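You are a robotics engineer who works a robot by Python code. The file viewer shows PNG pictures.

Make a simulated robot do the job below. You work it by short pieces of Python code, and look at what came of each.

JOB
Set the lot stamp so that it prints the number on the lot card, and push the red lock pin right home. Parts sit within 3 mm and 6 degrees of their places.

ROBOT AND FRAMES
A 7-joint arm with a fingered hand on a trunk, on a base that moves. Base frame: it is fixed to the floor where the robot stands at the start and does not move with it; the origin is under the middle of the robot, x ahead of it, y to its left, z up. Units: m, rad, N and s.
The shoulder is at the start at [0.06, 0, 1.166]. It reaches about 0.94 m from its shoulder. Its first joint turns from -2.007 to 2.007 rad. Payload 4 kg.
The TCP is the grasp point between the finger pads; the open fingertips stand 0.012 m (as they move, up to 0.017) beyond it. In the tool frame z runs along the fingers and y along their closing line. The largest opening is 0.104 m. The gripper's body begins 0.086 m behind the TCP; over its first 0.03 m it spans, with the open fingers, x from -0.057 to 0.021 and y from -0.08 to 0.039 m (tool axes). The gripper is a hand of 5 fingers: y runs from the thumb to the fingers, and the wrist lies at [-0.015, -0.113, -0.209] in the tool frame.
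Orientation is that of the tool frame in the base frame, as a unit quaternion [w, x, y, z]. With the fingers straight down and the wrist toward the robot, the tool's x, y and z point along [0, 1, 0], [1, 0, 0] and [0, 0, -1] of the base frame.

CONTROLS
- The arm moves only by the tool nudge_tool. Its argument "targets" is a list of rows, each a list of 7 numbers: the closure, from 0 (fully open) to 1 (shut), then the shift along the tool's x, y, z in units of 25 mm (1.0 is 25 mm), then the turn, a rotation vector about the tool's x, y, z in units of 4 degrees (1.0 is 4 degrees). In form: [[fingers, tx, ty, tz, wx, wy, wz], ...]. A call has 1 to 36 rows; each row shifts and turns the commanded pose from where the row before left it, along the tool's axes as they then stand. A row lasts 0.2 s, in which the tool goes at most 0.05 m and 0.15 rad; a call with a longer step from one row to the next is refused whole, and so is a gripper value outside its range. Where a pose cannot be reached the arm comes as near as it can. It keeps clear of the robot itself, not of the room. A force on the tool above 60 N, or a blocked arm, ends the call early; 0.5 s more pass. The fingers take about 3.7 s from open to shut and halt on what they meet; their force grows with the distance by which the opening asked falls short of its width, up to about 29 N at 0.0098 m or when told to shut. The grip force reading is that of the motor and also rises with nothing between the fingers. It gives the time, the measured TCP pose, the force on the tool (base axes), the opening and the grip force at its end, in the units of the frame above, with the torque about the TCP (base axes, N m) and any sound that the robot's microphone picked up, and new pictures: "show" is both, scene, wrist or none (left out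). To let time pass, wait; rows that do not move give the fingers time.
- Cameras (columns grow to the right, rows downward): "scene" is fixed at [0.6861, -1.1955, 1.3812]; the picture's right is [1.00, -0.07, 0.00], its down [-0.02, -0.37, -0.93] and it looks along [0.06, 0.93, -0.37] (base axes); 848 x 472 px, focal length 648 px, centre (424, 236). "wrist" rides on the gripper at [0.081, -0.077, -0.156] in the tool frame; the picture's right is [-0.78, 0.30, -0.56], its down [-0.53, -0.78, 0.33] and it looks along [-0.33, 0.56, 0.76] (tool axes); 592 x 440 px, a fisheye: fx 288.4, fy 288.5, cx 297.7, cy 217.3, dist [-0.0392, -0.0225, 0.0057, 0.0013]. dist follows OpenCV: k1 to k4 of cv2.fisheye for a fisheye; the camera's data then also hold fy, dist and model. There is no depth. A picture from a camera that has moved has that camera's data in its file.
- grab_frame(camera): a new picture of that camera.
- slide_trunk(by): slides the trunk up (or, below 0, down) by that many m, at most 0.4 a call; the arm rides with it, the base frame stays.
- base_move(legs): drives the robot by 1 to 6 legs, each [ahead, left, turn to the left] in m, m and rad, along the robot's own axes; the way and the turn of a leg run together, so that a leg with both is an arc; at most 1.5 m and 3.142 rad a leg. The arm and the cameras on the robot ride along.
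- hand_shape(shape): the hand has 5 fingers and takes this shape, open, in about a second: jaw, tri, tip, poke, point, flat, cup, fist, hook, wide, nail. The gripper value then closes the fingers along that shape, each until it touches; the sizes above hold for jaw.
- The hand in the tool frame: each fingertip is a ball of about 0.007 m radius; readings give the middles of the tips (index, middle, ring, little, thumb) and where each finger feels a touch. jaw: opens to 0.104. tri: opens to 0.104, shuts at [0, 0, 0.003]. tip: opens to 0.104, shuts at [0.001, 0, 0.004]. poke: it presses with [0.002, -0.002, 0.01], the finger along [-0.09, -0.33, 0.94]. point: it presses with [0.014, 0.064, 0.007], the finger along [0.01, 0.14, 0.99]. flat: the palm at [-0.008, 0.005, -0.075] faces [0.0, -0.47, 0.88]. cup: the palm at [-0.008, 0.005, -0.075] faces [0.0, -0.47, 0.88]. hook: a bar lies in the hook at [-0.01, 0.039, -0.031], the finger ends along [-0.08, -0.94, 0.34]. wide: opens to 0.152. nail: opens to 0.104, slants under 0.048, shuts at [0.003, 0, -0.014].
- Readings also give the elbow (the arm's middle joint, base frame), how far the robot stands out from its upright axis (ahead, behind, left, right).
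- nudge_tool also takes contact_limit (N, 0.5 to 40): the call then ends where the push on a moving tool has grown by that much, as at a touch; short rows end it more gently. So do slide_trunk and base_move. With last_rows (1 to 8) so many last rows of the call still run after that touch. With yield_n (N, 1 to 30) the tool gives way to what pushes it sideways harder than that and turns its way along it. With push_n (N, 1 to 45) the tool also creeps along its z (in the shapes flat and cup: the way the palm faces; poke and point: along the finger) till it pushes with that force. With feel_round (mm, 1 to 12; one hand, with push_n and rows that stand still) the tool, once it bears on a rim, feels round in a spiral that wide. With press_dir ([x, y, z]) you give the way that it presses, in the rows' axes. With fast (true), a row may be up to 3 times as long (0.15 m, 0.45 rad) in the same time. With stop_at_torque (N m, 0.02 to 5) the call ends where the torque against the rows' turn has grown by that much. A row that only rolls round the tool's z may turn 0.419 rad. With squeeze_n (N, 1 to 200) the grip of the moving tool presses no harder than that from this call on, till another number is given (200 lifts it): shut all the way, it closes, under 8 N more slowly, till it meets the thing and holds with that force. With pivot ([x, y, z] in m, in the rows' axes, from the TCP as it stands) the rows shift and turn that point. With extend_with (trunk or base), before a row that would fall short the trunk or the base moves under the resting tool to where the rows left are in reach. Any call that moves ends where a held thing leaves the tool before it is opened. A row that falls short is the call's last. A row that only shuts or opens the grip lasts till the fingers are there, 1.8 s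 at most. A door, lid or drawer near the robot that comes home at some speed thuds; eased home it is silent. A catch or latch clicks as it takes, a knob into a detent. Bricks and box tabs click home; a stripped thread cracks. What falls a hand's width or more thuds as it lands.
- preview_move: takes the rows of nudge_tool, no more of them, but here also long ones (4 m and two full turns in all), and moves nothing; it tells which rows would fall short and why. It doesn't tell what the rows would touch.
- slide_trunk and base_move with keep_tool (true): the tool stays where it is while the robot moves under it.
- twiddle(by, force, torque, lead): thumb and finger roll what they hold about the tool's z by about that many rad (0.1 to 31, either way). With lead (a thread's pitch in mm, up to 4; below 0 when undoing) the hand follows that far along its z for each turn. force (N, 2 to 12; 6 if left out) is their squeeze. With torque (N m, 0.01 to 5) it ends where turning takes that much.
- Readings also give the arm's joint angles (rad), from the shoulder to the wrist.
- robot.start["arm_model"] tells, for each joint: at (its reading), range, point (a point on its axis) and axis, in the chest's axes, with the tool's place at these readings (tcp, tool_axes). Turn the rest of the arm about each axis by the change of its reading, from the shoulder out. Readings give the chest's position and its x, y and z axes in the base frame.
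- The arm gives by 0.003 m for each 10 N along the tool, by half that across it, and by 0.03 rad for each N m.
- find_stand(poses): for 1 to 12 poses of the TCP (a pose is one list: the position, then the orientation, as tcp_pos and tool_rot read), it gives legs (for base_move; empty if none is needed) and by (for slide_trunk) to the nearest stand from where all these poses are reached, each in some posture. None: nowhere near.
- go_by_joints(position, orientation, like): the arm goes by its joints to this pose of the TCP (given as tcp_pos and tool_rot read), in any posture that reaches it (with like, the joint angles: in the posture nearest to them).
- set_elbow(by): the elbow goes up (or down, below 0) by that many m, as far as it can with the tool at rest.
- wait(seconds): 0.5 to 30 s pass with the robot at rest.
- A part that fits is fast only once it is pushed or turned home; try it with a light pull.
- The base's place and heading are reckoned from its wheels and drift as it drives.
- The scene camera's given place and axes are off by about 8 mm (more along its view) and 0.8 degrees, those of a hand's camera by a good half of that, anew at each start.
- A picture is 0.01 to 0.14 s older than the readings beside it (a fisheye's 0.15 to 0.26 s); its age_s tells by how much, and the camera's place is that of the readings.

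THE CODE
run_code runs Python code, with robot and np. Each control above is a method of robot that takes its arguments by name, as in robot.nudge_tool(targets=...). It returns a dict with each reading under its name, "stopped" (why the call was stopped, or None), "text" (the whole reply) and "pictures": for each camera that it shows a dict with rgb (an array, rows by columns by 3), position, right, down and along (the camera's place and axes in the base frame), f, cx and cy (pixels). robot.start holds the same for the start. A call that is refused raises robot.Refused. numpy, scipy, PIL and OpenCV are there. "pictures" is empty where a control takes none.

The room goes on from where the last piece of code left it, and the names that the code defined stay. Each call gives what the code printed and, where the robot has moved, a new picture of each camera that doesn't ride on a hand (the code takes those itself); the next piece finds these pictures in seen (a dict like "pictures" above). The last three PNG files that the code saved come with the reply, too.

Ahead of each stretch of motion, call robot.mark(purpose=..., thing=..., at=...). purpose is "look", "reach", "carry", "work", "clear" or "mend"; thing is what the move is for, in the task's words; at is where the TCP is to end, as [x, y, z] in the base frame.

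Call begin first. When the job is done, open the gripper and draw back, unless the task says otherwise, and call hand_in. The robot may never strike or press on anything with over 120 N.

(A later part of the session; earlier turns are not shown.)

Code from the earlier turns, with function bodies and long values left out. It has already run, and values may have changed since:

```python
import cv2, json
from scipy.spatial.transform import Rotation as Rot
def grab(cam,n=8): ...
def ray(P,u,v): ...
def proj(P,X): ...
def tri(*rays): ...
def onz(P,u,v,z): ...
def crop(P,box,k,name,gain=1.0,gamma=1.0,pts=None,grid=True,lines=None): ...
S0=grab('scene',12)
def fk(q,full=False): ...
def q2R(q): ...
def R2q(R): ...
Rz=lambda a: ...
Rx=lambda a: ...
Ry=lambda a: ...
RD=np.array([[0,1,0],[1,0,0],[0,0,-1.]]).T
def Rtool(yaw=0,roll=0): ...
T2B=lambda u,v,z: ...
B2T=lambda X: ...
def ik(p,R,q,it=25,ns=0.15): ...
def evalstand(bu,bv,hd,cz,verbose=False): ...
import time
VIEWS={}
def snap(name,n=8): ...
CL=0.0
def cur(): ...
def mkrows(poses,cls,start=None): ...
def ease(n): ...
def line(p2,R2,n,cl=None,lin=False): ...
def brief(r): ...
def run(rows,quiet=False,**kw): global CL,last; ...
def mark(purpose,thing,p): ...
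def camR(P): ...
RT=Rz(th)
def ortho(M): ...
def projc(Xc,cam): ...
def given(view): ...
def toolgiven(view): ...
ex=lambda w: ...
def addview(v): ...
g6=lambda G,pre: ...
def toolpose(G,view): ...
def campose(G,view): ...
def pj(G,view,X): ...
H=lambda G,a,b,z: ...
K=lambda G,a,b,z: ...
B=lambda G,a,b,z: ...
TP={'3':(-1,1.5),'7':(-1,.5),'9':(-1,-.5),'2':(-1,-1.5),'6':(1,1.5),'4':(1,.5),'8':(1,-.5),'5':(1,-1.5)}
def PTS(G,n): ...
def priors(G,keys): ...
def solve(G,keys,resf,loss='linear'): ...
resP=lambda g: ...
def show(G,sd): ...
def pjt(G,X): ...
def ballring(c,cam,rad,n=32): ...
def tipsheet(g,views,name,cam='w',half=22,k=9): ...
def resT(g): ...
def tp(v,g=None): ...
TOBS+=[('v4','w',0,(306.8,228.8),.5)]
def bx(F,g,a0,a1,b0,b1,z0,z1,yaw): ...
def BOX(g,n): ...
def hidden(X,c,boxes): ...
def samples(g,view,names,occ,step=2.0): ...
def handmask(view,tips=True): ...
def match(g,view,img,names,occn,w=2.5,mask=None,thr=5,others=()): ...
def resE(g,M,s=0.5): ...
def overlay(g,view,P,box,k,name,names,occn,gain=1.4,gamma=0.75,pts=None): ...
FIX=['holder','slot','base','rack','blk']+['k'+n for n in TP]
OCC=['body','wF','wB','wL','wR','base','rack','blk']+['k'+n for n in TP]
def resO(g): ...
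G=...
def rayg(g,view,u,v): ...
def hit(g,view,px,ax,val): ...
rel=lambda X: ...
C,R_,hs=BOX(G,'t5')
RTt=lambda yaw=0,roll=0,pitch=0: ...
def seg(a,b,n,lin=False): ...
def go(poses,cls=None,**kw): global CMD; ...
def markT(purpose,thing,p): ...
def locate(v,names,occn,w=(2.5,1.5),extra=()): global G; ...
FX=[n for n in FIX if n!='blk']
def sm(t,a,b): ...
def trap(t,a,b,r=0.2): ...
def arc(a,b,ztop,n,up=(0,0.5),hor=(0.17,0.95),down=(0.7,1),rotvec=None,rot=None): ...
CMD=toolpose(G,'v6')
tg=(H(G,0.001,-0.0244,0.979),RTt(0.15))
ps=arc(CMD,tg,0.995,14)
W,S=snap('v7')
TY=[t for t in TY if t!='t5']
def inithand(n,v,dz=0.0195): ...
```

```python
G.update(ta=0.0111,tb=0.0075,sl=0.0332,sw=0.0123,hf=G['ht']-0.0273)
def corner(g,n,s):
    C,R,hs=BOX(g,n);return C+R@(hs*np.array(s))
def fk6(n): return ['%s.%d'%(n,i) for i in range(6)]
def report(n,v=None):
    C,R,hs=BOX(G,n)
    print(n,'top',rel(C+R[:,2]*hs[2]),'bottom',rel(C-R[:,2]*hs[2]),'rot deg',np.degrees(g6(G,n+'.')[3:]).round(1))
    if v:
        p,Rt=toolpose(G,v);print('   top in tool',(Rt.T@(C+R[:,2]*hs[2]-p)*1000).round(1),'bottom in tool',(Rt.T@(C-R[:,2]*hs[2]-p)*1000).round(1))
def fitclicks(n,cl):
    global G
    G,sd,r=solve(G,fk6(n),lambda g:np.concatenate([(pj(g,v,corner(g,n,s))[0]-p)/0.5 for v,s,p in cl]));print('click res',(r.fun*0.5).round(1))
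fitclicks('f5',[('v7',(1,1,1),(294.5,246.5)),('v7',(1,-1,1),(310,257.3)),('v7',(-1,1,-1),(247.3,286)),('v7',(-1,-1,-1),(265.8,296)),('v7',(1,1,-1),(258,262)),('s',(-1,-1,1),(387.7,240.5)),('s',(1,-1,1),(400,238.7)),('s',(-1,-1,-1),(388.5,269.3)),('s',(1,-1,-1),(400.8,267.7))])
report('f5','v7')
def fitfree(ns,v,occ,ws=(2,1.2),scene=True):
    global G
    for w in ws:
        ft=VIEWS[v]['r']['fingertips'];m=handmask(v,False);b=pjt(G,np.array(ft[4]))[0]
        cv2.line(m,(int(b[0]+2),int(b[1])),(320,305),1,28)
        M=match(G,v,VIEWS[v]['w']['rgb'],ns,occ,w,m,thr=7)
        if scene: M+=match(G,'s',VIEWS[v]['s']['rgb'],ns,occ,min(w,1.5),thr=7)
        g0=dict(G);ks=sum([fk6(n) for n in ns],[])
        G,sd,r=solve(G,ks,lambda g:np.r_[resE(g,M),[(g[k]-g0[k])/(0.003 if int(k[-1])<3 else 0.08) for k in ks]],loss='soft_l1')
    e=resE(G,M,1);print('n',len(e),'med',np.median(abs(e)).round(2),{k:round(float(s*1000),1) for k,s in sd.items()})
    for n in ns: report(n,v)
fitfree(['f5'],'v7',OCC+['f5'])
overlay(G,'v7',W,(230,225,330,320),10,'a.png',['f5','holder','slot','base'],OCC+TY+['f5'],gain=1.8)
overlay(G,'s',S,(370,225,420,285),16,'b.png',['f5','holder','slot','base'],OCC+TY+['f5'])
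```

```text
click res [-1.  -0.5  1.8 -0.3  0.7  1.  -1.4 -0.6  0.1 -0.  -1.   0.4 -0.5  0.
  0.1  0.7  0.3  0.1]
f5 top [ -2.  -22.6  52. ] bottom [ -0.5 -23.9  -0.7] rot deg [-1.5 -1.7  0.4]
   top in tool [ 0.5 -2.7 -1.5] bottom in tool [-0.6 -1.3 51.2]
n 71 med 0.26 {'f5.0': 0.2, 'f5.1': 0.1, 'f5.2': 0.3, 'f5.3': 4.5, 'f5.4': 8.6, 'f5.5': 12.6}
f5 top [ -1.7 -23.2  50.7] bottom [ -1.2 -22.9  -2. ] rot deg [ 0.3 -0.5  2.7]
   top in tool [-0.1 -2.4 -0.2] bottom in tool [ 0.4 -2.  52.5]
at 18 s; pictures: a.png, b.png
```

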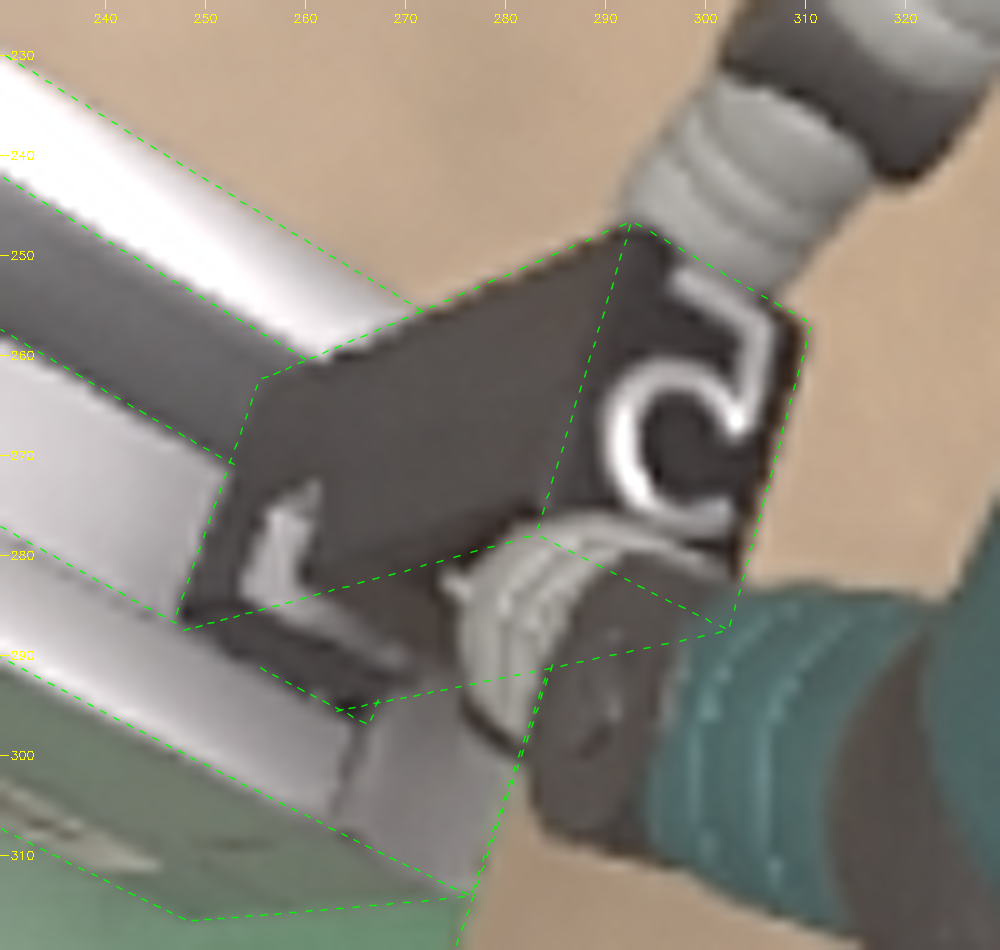

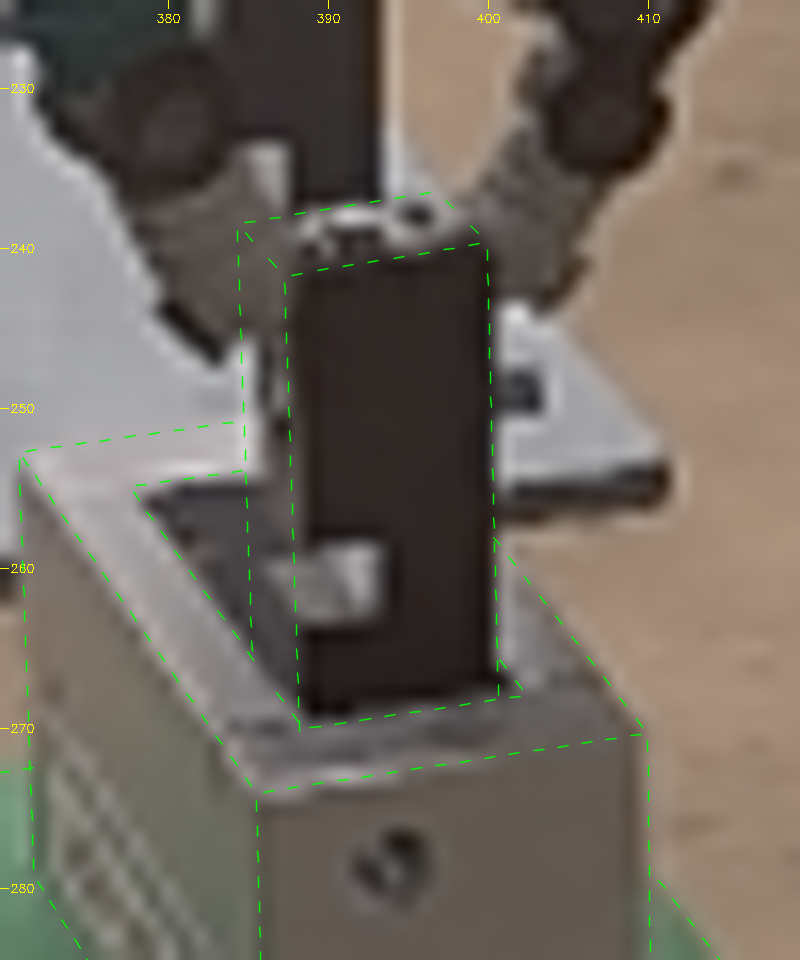

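```python
def down(steps,shift=(0,0),R=None):
    p=CMD[0]+np.r_[shift,0];R=CMD[1] if R is None else R
    return [(p-np.array([0,0,s/1000]),R) for s in np.cumsum(steps)]
c0=CMD
r=go(down([0.5,1.5,2,3,4,4,4,3,2,1,1,1,1,1],(0.0008,-0.0007)),contact_limit=3)
print(c0[0])
W,S=snap('v8');addview('v8')
G['f5.2']-=0.0265;G['f5.0']+=0.001;G['f5.1']-=0.001
locate('v8',FX+TY,OCC+TY+['f5'])
fitfree(['f5'],'v8',OCC+['f5'])
overlay(G,'v8',W,(230,225,330,320),10,'a.png',['f5','holder','slot','base'],OCC+TY+['f5'],gain=1.8)
overlay(G,'s',S,(370,225,420,285),16,'b.png',['f5','holder','slot','base'],OCC+TY+['f5'])
```

```text
t 21.8 uvz [ 0.6072 -0.3866  0.9517] rot [ 0.    0.   -0.01] F [ 1.  -0.3 -0.7] T [0.02, -0.02, 0.05] open 0.0182 gf 11.9 stop stopped in row 14: the force on the tool changed by as much as was asked; the commanded pose now lies on the row's line, as far along as the tool got
   q [-0.222, 0.501, -0.538, 2.293, 2.175, 0.44, -2.283] tips [0.0003, 0.0151, 0.004] [-0.0004, -0.0159, 0.0021] chest [0.2376, -0.2686, 1.165]
   > touch: [[0.0008, 0.0113, 0.0043], -, -, -, [0.0003, -0.0111, 0.0021]]
   > joints allow a turn about the tool's z of: [6.109, -3.84]
   > stopped in row 14: the force on the tool changed by as much as was asked; the commanded pose now lies on the row's line, as far along as the tool got
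CMD reset
[ 0.60790493 -0.38720878  0.979     ]
v8 n 654 med 0.21 tool [ 0.6077 -0.3867  0.9519] [-0.14 -0.12 -0.1 ] minus cmd [ 0.5 -0.1  0.2] [-0.14 -0.12 -0.08] corr [ 0.6 -0.5 -0.3 -1.6 -1.7 -0.2]
n 56 med 0.3 {'f5.0': 0.3, 'f5.1': 0.3, 'f5.2': 0.3, 'f5.3': 17.0, 'f5.4': 18.8, 'f5.5': 12.5}
f5 top [ -1.2 -24.1  25. ] bottom [ -0.1 -25.  -27.7] rot deg [-1.  -1.1  3.8]
   top in tool [-0.1 -2.  -0.1] bottom in tool [-0.9 -1.1 52.6]
at 22 s; pictures: scene, a.png, b.png
```

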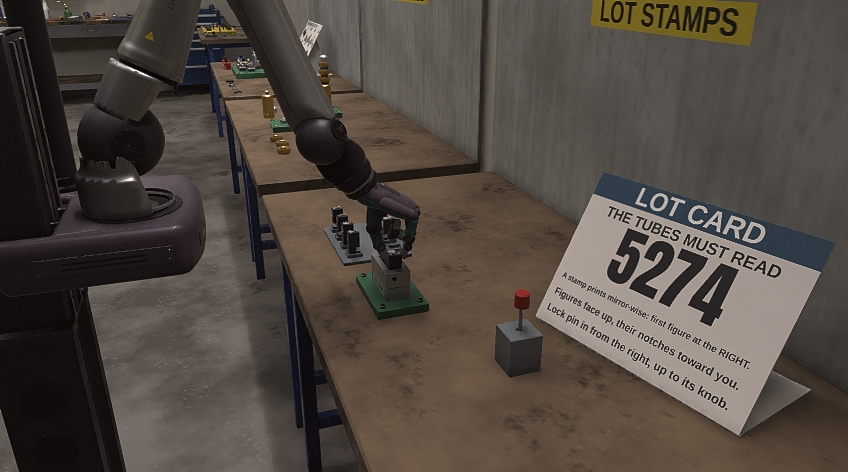

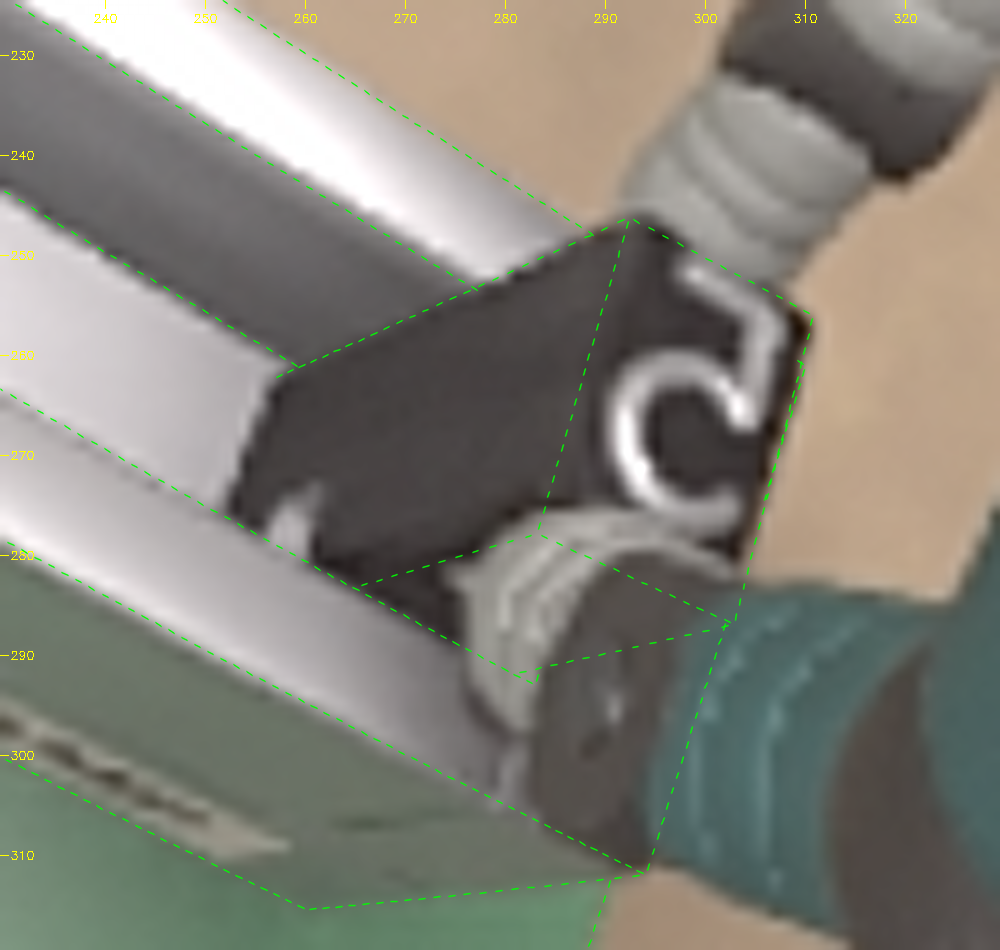

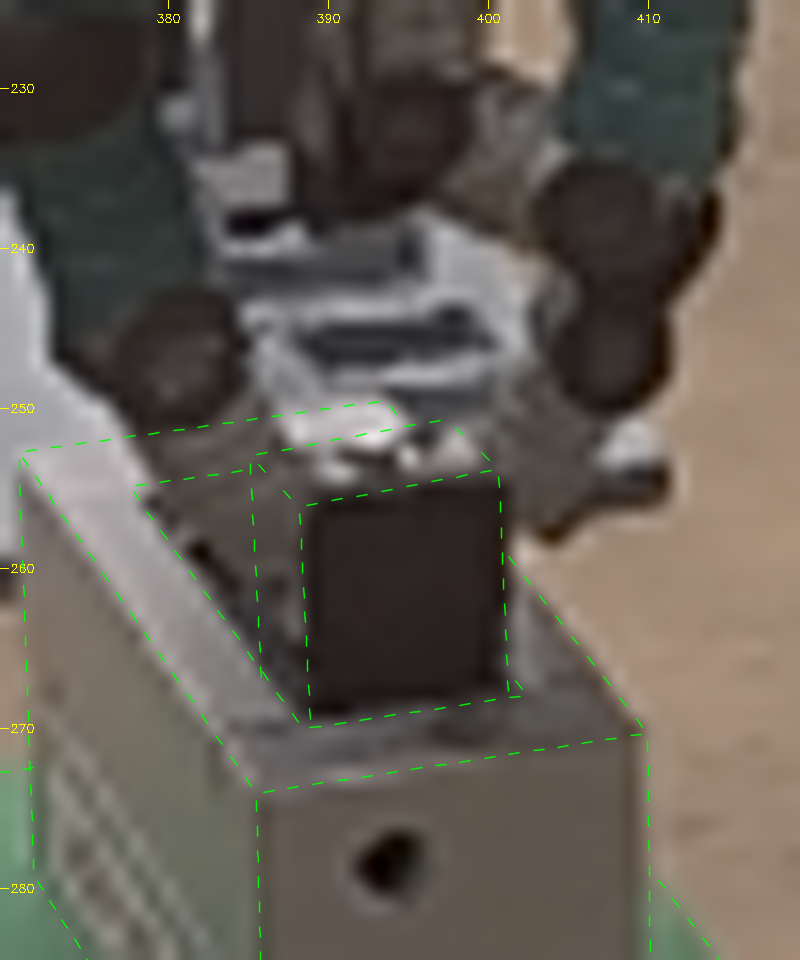

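```python
CMD=toolpose(G,'v8')
markT('clear','figure 5',CMD[0]+[0,0,0.03])
go([CMD],0.62)
W,S=snap('v9');addview('v9')
locate('v9',FX+TY,OCC+TY+['f5'])
fitfree(['f5'],'v9',OCC+['f5'])
overlay(G,'v9',W,(230,225,330,320),10,'a.png',['f5','holder','slot','base'],OCC+TY+['f5'],gain=1.8)
C2=BOX(G,'t2')[0];print(C2)
for sg in (1,-1):
    tg=(np.array([C2[0]-0.0012,C2[1],0.945]),RTt(180))
    ps=arc(CMD,tg,0.99,32,up=(0,0.18),hor=(0.08,0.75),down=(0.75,1),rotvec=[0,0,sg*np.pi],rot=(0.08,0.98))
    rows=mkrows(ps+[(tg[0]-[0,0,0.036],tg[1])],[CL]*33,CMD)
    print(sg,np.abs(np.array(rows)).max(0).round(2),robot.preview_move(targets=rows)['text'])
```

```text
t 23.5 uvz [ 0.6071 -0.3867  0.9517] rot [ 0.    0.   -0.01] F [0.1 1.  0. ] T [0.0, -0.02, 0.01] open 0.0393 gf 0.0 stop None
   q [-0.222, 0.501, -0.538, 2.292, 2.173, 0.44, -2.281] tips [0.0002, 0.0265, 0.0044] [0.0, -0.0284, 0.0034] chest [0.2375, -0.2686, 1.165]
   > mean force: [-0.09, 0.16, -0.02]
   > joints allow a turn about the tool's z of: [6.109, -3.84]
v9 n 639 med 0.21 tool [ 0.6073 -0.3867  0.9524] [-0.21 -0.02 -0.14] minus cmd [-0.4 -0.   0.5] [-0.07  0.1  -0.04] corr [ 0.3 -0.4  0.2 -2.9 -0.8 -0.6]
n 60 med 0.21 {'f5.0': 0.3, 'f5.1': 0.3, 'f5.2': 0.3, 'f5.3': 14.9, 'f5.4': 16.1, 'f5.5': 14.3}
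f5 top [ -2.  -23.8  25.1] bottom [  0.3 -25.7 -27.5] rot deg [-2.1 -2.4  2.5]
   top in tool [ 0.1 -2.4  0.3] bottom in tool [-1.6 -0.2 52.9]
[ 0.58399943 -0.18552443  0.8938081 ]
1 [0.62 0.46 0.5  1.44 0.01 0.01 1.95] every row is in reach
fingertips at the last pose, as now bent (base frame): [[0.585, -0.028, 0.905], [0.612, -0.011, 0.957], [0.611, 0.005, 0.965], [0.609, 0.016, 0.971], [0.638, -0.013, 0.906]]
-1 [0.62 0.41 0.54 1.44 0.01 0.01 1.95] every row is in reach
fingertips at the last pose, as now bent (base frame): [[0.585, -0.028, 0.905], [0.613, -0.011, 0.957], [0.611, 0.005, 0.965], [0.609, 0.016, 0.971], [0.638, -0.013, 0.906]]
at 23 s; pictures: scene, a.png
```

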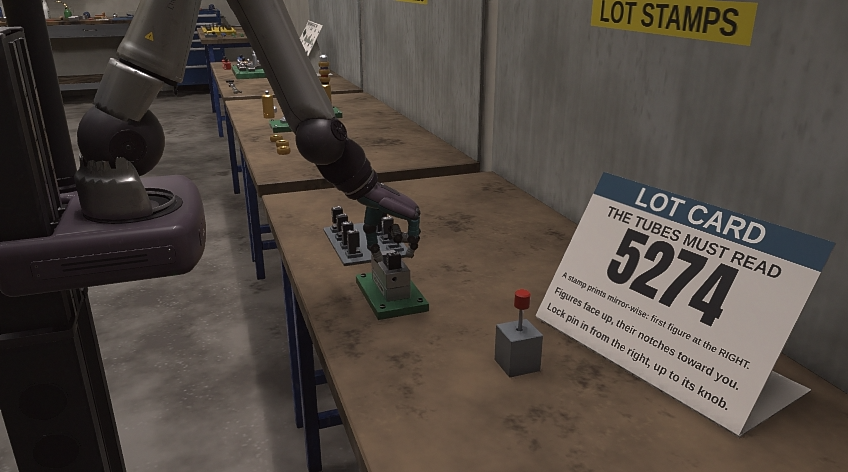

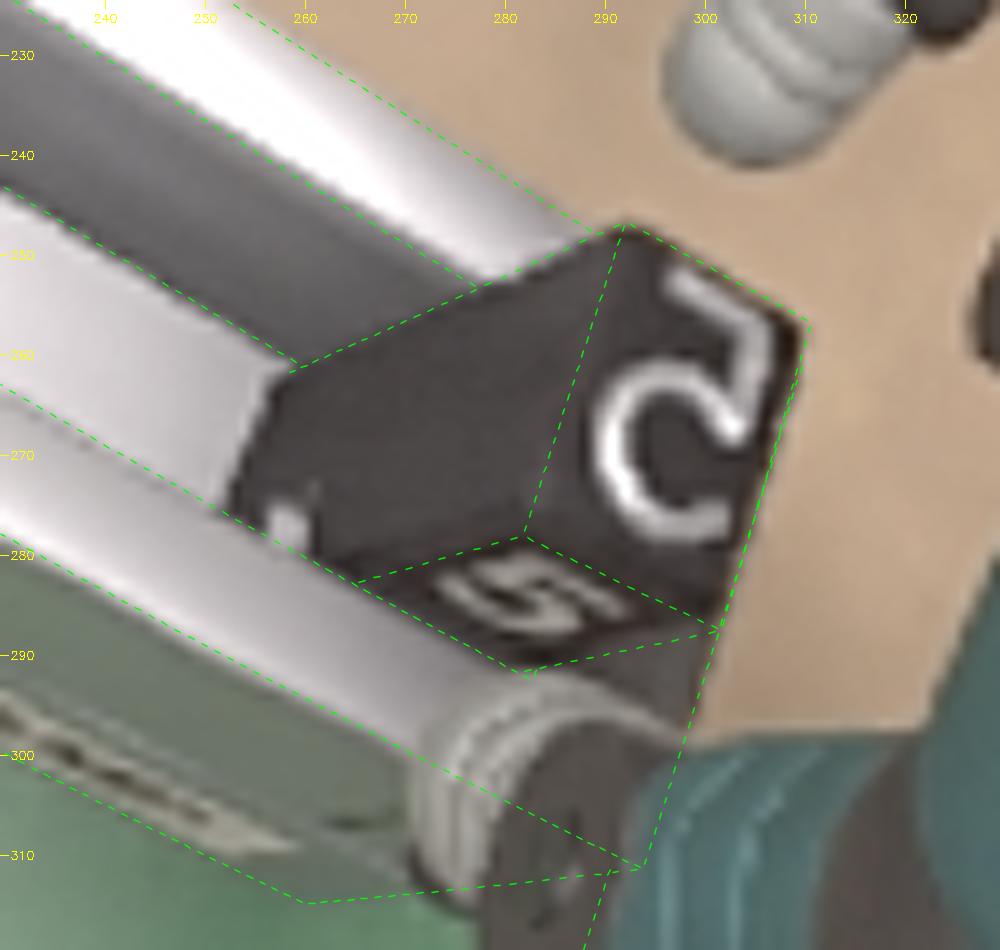

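```python
tg=(np.array([C2[0]-0.0012,C2[1],0.945]),RTt(180))
markT('reach','figure 2 in the rack',tg[0]-[0,0,0.036])
ps=arc(CMD,tg,0.99,30,up=(0,0.18),hor=(0.08,0.75),down=(0.75,1),rotvec=[0,0,np.pi],rot=(0.08,0.99))
go(ps)
W,S=snap('v10');addview('v10')
overlay(G,'v10',W,(0,0,592,440),2,'a.png',FX+TY+['f5'],OCC+TY+['f5'])
overlay(G,'v10',W,(180,200,420,440),5,'b.png',FX+TY+['f5'],OCC+TY+['f5'])
overlay(G,'s',S,(320,190,420,290),10,'c.png',['f5','holder','slot','base'],OCC+TY+['f5'])
```

```text
t 30.0 uvz [ 0.5833 -0.1843  0.9457] rot [1.4000e-01 1.1000e-01 1.7983e+02] F [0.3 0.6 0.1] T [0.0, -0.01, 0.01] open 0.0393 gf 0.0 stop None
   q [-0.302, 0.826, 0.024, 1.534, 0.173, 1.403, -2.908] tips [0.0002, 0.0265, 0.0044] [0.0, -0.0284, 0.0034] chest [0.2367, -0.2683, 1.1665]
   > joints allow a turn about the tool's z of: [6.283, -1.222]
at 30 s; pictures: scene, a.png, b.png, c.png
```

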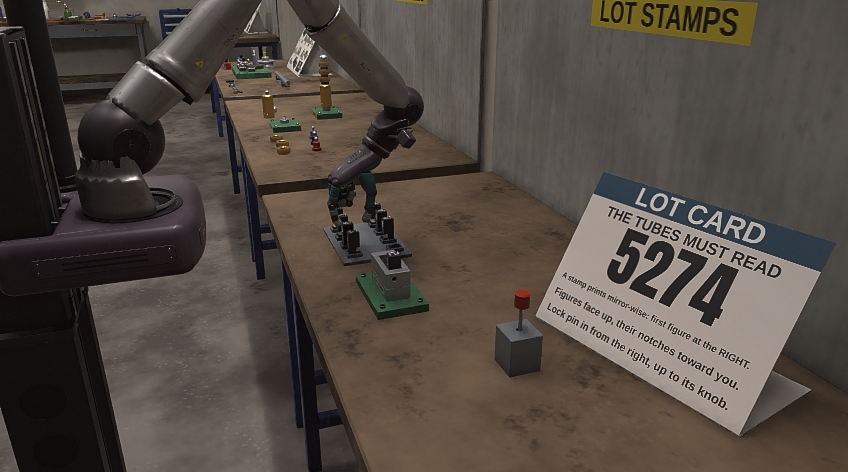

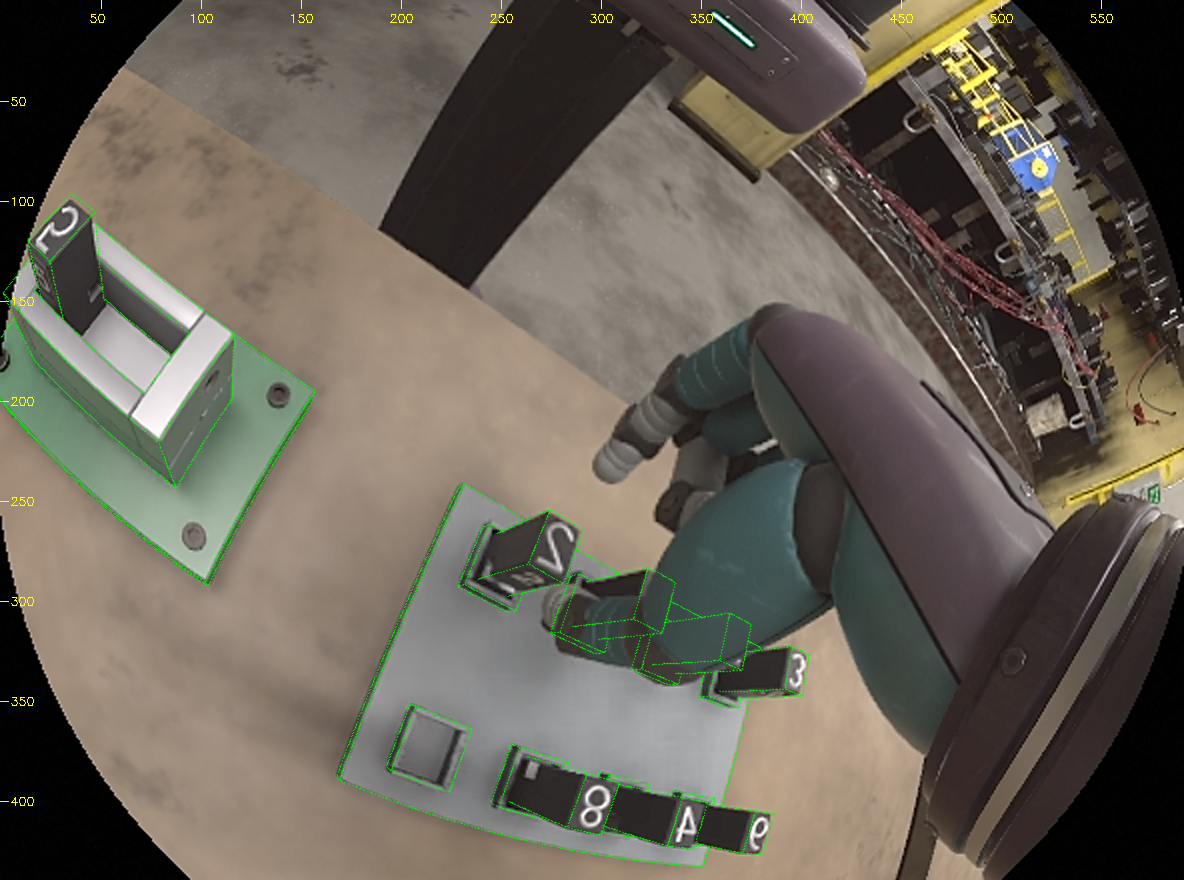

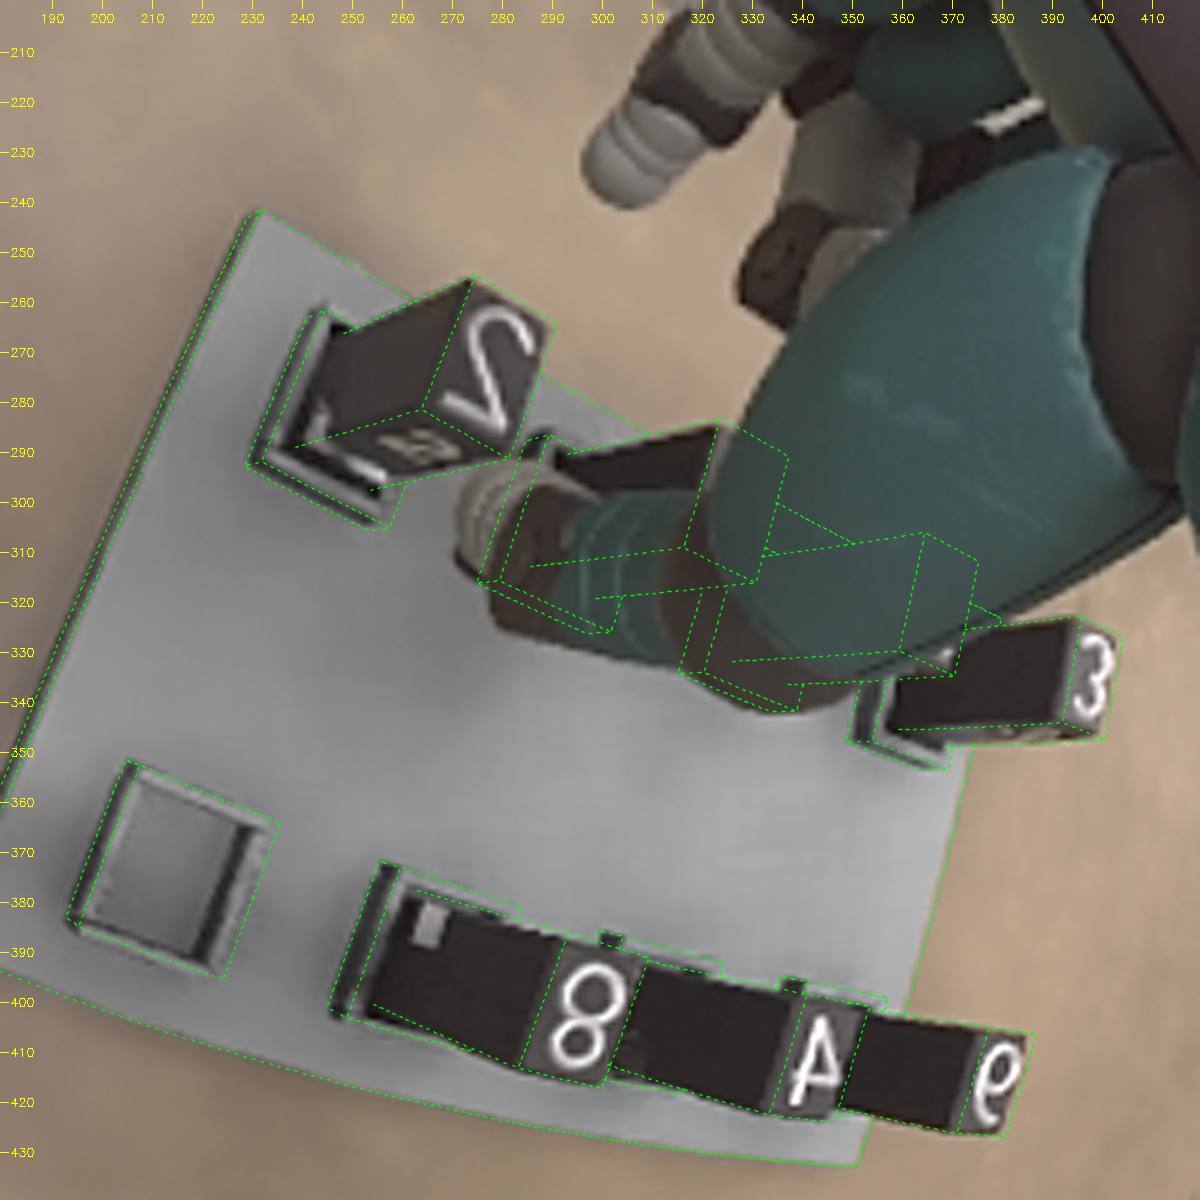

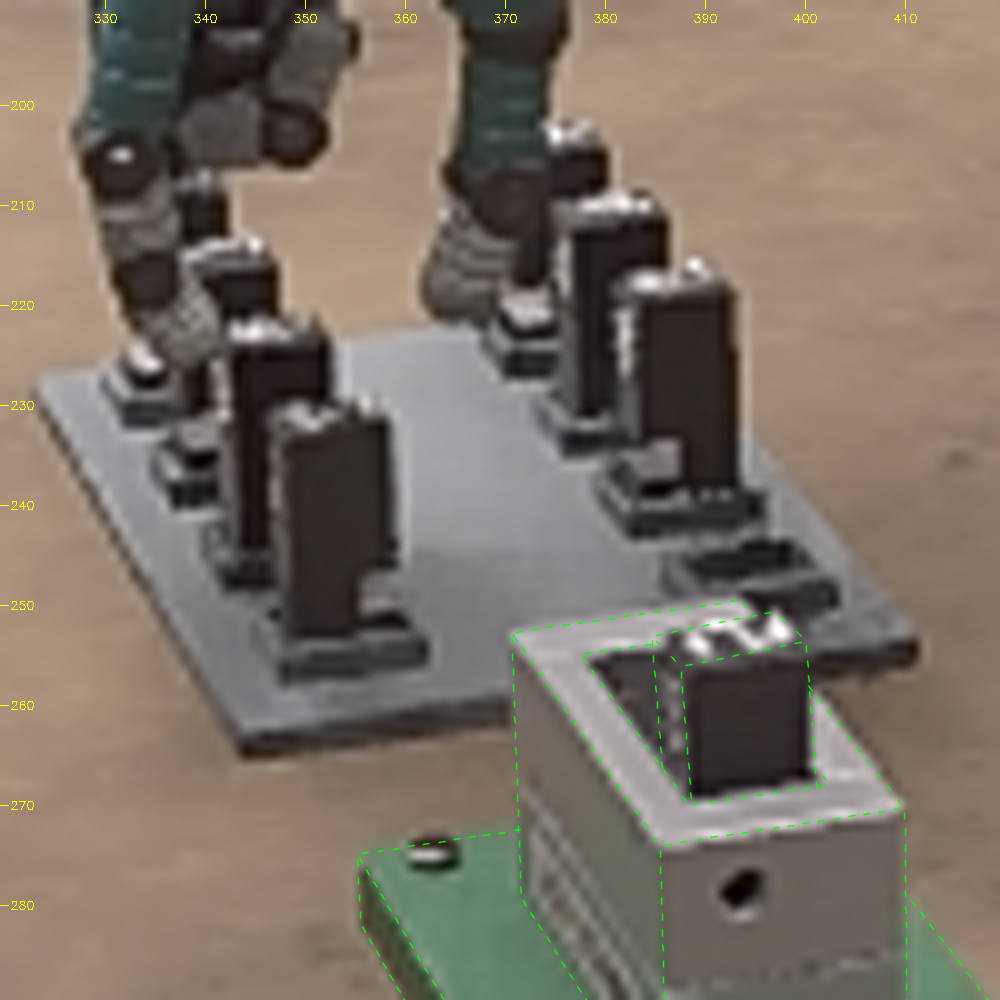

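```python
ALLT=['t'+n for n in TP]
locate('v10',FX+TY,OCC+TY+['f5'])
G['f5.3']=G['f5.4']=0.;G['f5.5']=0.03
plan={'v0':(FIX+ALLT,ALLT),'v1':(FIX+ALLT,ALLT),'v2':(FX+ALLT,ALLT),'v3':(FX+ALLT,ALLT),'v4':(FX+ALLT,ALLT),'v5':(FX+ALLT,ALLT),'v9':(FX+TY+['f5'],TY+['f5']),'v10':(FX+TY+['f5'],TY+['f5'])}
TOBS+=[('v10','w',0,(305.5,231.5),.5),('v10','s',4,(365.8,217.5),.7)]
ks=[k for k in G if ('_' not in k or k.split('_')[0] in plan) and k not in('f5.3','f5.4')]
t0=time.time()
for w in (2,1.3):
    M=match(G,'s',S0['rgb'],FIX+ALLT,OCC+ALLT,1.3)+match(G,'s',VIEWS['v10']['s']['rgb'],['f5'],OCC+['f5'],1.3)
    for v,(nm,oc) in plan.items(): M+=match(G,v,VIEWS[v]['w']['rgb'],[n for n in nm if n[0]!='k'],OCC+oc,w,handmask(v))
    M=[m for m in M if m[1][0]!='k']
    G,sd,r=solve(G,[k for k in ks if k not in('ka','kb','kt')],lambda g:np.r_[resP(g)*0.5,resT(g),resE(g,M,0.8),resO(g)],loss='soft_l1')
    e=resE(G,M,1);print(len(e),np.sqrt(np.mean(e**2)),np.median(abs(e)),time.time()-t0)
show(G,sd);report('f5');print(tp('v10'),BOX(G,'t2')[0])
overlay(G,'v10',W,(220,210,330,320),9,'a.png',FX+TY+['f5'],OCC+TY+['f5'])
overlay(G,'v10',W,(0,85,130,250),7,'b.png',FX+TY+['f5'],OCC+TY+['f5'])
overlay(G,'v9',VIEWS['v9']['w'],(180,180,330,330),7,'c.png',FX+TY+['f5'],OCC+TY+['f5'])
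```

```text
v10 n 681 med 0.35 tool [ 0.5827 -0.1855  0.9455] [-1.5000e-01 -1.3000e-01  1.7998e+02] minus cmd [-0.1  0.   0.5] [ 0.08 -0.1  -0.02] corr [ 0.1  0.2  0.5  3.5 -1.1  0.3]
5091 0.4577032419840567 0.2000847391845043 8.536457777023315
5103 0.3491246324271755 0.18762460748690182 16.043233394622803
hu=606.7(0.3)  hv=-362.8(0.3)  hy=2.8(1.6)  ht=926.7(0.4)  hl=46.3(0.1)  hw=21.3(0.0)  sl=33.7(0.1)  sw=12.6(0.0)  hf=897.1(0.5)  bl=74.2(0.1)  bw=44.8(0.1)  bt=874.3(0.5)  tz=860.2(0.5)  scu=33.0(0.3)  scv=62.8(0.3)  scz=877.6(0.6)  ru=626.0(0.4)  rv=-113.5(0.4)  ry=3.1(1.6)  rl=99.3(0.2)  rw=69.3(0.1)  rt=867.1(0.5)  tt=919.3(0.5)  ta=11.0(0.0)  tb=7.4(0.0)  du=42.3(0.2)  dv=47.9(0.2)  pu=716.9(0.7)  pv=-632.0(0.5)  py=-9.1(8.0)  pa=24.7(0.1)  pt=918.6(0.5)  he0=-2.9(0.3)  s0=-13.4(1.6)  he1=-0.4(0.3)  s1=-6.7(1.8)  he2=9.2(0.4)  s2=9.8(1.6)  he3=-3.5(0.9)  s3=-5.5(1.0)  he4=-8.9(0.8)  s4=4.0(1.6)  he5=7.3(1.5)  s5=-0.3(1.5)  v1_0=0.2(0.5)  v1_1=0.0(0.4)  v1_2=-0.2(0.4)  v1_3=-0.4(1.1)  v1_4=0.4(1.3)  v1_5=0.5(1.1)  v2_0=-0.9(0.4)  v2_1=-0.3(0.3)  v2_2=0.7(0.4)  v2_3=0.9(1.2)  v2_4=-0.2(1.2)  v2_5=-0.1(1.0)  v3_0=2.1(0.3)  v3_1=0.3(0.3)  v3_2=-0.5(0.3)  v3_3=1.6(1.4)  v3_4=-1.8(1.5)  v3_5=-0.7(0.9)  v0_0=-5.9(0.8)  v0_1=6.5(1.1)  v0_2=-0.1(0.4)  v0_3=-0.8(1.3)  v0_4=0.9(1.2)  v0_5=-7.3(1.9)  v4_0=-0.5(0.3)  v4_1=0.4(0.4)  v4_2=-0.6(0.3)  v4_3=1.5(1.0)  v4_4=-0.2(1.1)  v4_5=0.8(0.7)  o3u=-0.2(0.2)  o3v=0.2(0.2)  o3y=-0.3(9.5)  o7u=-0.2(0.2)  o7v=0.2(0.1)  o7y=3.2(7.8)  o9u=-0.2(0.2)  o9v=-0.6(0.1)  o9y=-3.0(8.3)  o2u=-0.2(0.2)  o2v=0.2(0.2)  o2y=-40.0(9.8)  o6u=-0.1(0.2)  o6v=0.1(0.2)  o6y=-9.8(10.1)  o4u=-0.3(0.2)  o4v=0.1(0.1)  o4y=16.0(9.6)  o8u=-0.1(0.2)  o8v=-0.1(0.1)  o8y=-26.8(9.8)  o5u=-0.6(0.2)  o5v=0.1(0.2)  o5y=7.5(12.3)  v5_0=0.1(0.3)  v5_1=-0.7(0.4)  v5_2=0.9(0.3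)  v5_3=-0.7(0.9)  v5_4=0.1(1.1)  v5_5=0.0(0.7)  f5.0=606.2(0.3)  f5.1=-387.6(0.3)  f5.2=924.0(0.5)  f5.5=-0.2(19.1)  v9_0=0.2(0.3)  v9_1=-0.2(0.3)  v9_2=-0.3(0.3)  v9_3=-0.9(1.2)  v9_4=0.7(1.2)  v9_5=-1.2(0.9)  v10_0=-0.1(0.4)  v10_1=0.3(0.4)  v10_2=0.3(0.3)  v10_3=1.1(1.2)  v10_4=0.6(1.2)  v10_5=0.5(0.8)
f5 top [ -0.6 -24.8  23.4] bottom [ -0.6 -24.8 -28.8] rot deg [ 0.  0. -0.]
(array([ 0.58253384, -0.18535352,  0.94530731]), array([-3.55609473e-03,  9.30548002e-02,  1.79991748e+02])) [ 0.58370625 -0.18527777  0.89322979]
at 30 s; pictures: a.png, b.png, c.png
```

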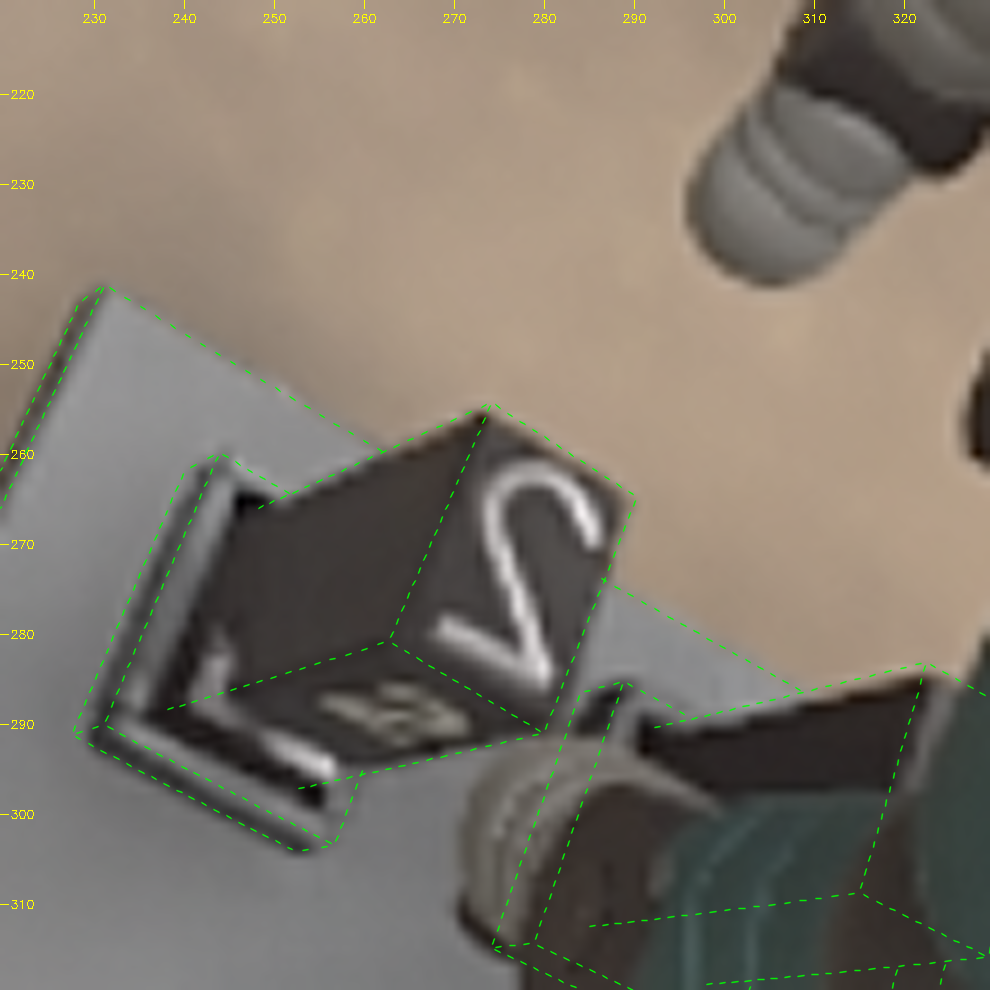

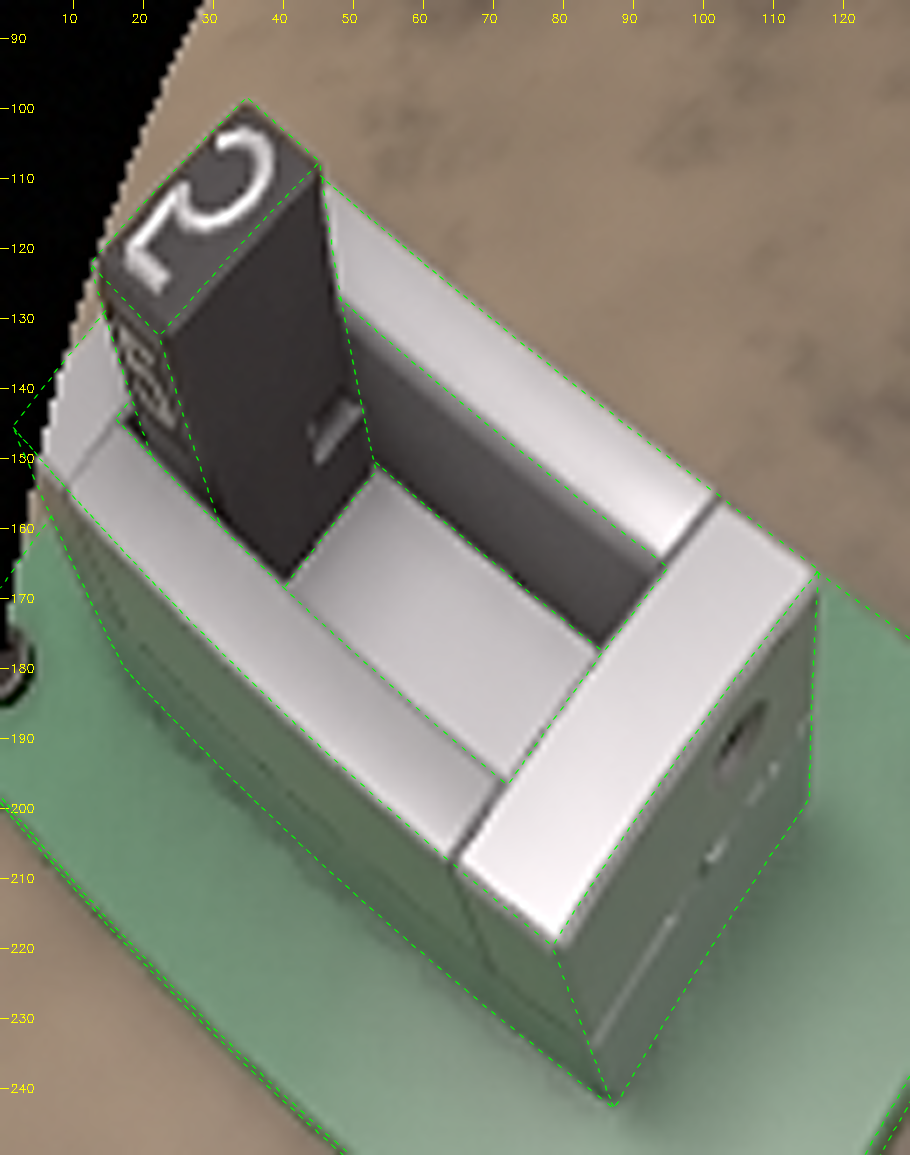

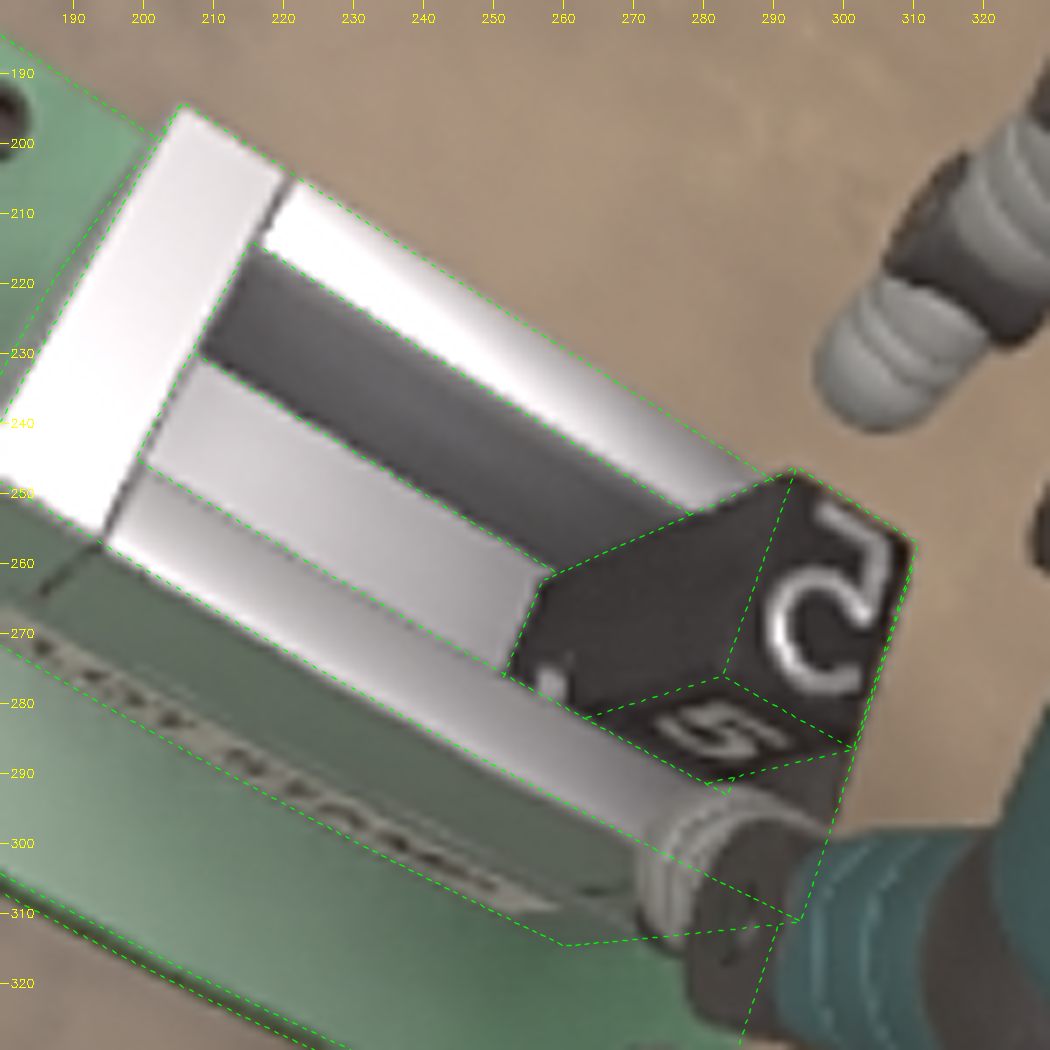

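```python
G.update(sl=0.0333,sw=0.0124,hf=G['ht']-0.0285)
CMD=toolpose(G,'v10');C2=BOX(G,'t2')[0]
tg=(np.array([C2[0]-0.001,C2[1],0.910]),RTt(179.3))
go(seg(CMD,tg,4)+[tg,tg,tg],[0.62,0.62,0.63,0.66,0.68,1,1],squeeze_n=18)
Wa,Sa=snap('v11');addview('v11')
TY=[t for t in TY if t!='t2']
locate('v11',FX+TY,OCC+TY+['f5','t2'])
markT('carry','figure 2 into the stamp, second place from the right',H(G,0.001,-0.0083,0.941))
go(down([-2,-3,-5,-7,-7,-5]))
W,S=snap('v12');addview('v12')
inithand('f2','v12',0.0168)
locate('v12',FX+TY,OCC+TY+['f5','f2'])
overlay(G,'v11',Wa,(230,215,340,320),8,'a.png',['t2'],OCC+TY+['t2'],gain=1.8)
overlay(G,'v12',W,(230,215,340,320),8,'b.png',['f2'],OCC+TY+['f2'],gain=1.8)
overlay(G,'s',S,(325,190,385,265),12,'c.png',['f2'],OCC+TY+['f2'])
```

```text
t 33.2 uvz [ 0.5828 -0.1847  0.9093] rot [7.0000e-02 5.0000e-01 1.7932e+02] F [-0.7  0.5 -0.3] T [0.02, -0.03, 0.02] open 0.0174 gf 18.2 stop None
   q [-0.232, 0.902, 0.122, 1.527, 0.108, 1.332, -2.859] tips [0.0007, 0.0147, 0.004] [0.0001, -0.0171, 0.002] chest [0.2384, -0.2674, 1.1657]
   > mean force: [-0.07, 0.13, 0.16]
   > touch: [[0.0003, 0.0097, 0.0039], -, -, -, [-0.0003, -0.0118, 0.0028]]
   > joints allow a turn about the tool's z of: [2.094, -1.222]
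v11 n 813 med 0.39 tool [ 0.5823 -0.186   0.9092] [3.500e-01 1.600e-01 1.795e+02] minus cmd [-0.5 -0.7 -0.8] [-0.1   0.22  0.2 ] corr [-0.1 -0.2  0.7  2.3  1.6  2. ]
t 35.1 uvz [ 0.5822 -0.184   0.9379] rot [7.0000e-02 5.0000e-01 1.7932e+02] F [ 0.2 -1.2 -1.3] T [-0.04, 0.0, -0.03] open 0.0174 gf 18.4 stop None
   q [-0.225, 0.843, 0.133, 1.532, 0.106, 1.386, -2.847] tips [0.0007, 0.0147, 0.004] [0.0001, -0.0171, 0.002] chest [0.2384, -0.2674, 1.1657]
   > touch: [[0.001, 0.0099, 0.0038], -, -, -, [-0.0008, -0.0121, 0.0017]]
   > joints allow a turn about the tool's z of: [2.269, -1.222]
v12 n 703 med 0.3 tool [ 0.5826 -0.1861  0.9378] [2.7000e-01 5.0000e-02 1.7947e+02] minus cmd [-0.2 -0.8 -1.2] [-0.03  0.17  0.17] corr [ 0.4 -0.7 -0.6  3.6  1.3 -0.7]
at 35 s; pictures: scene, a.png, b.png, c.png
```

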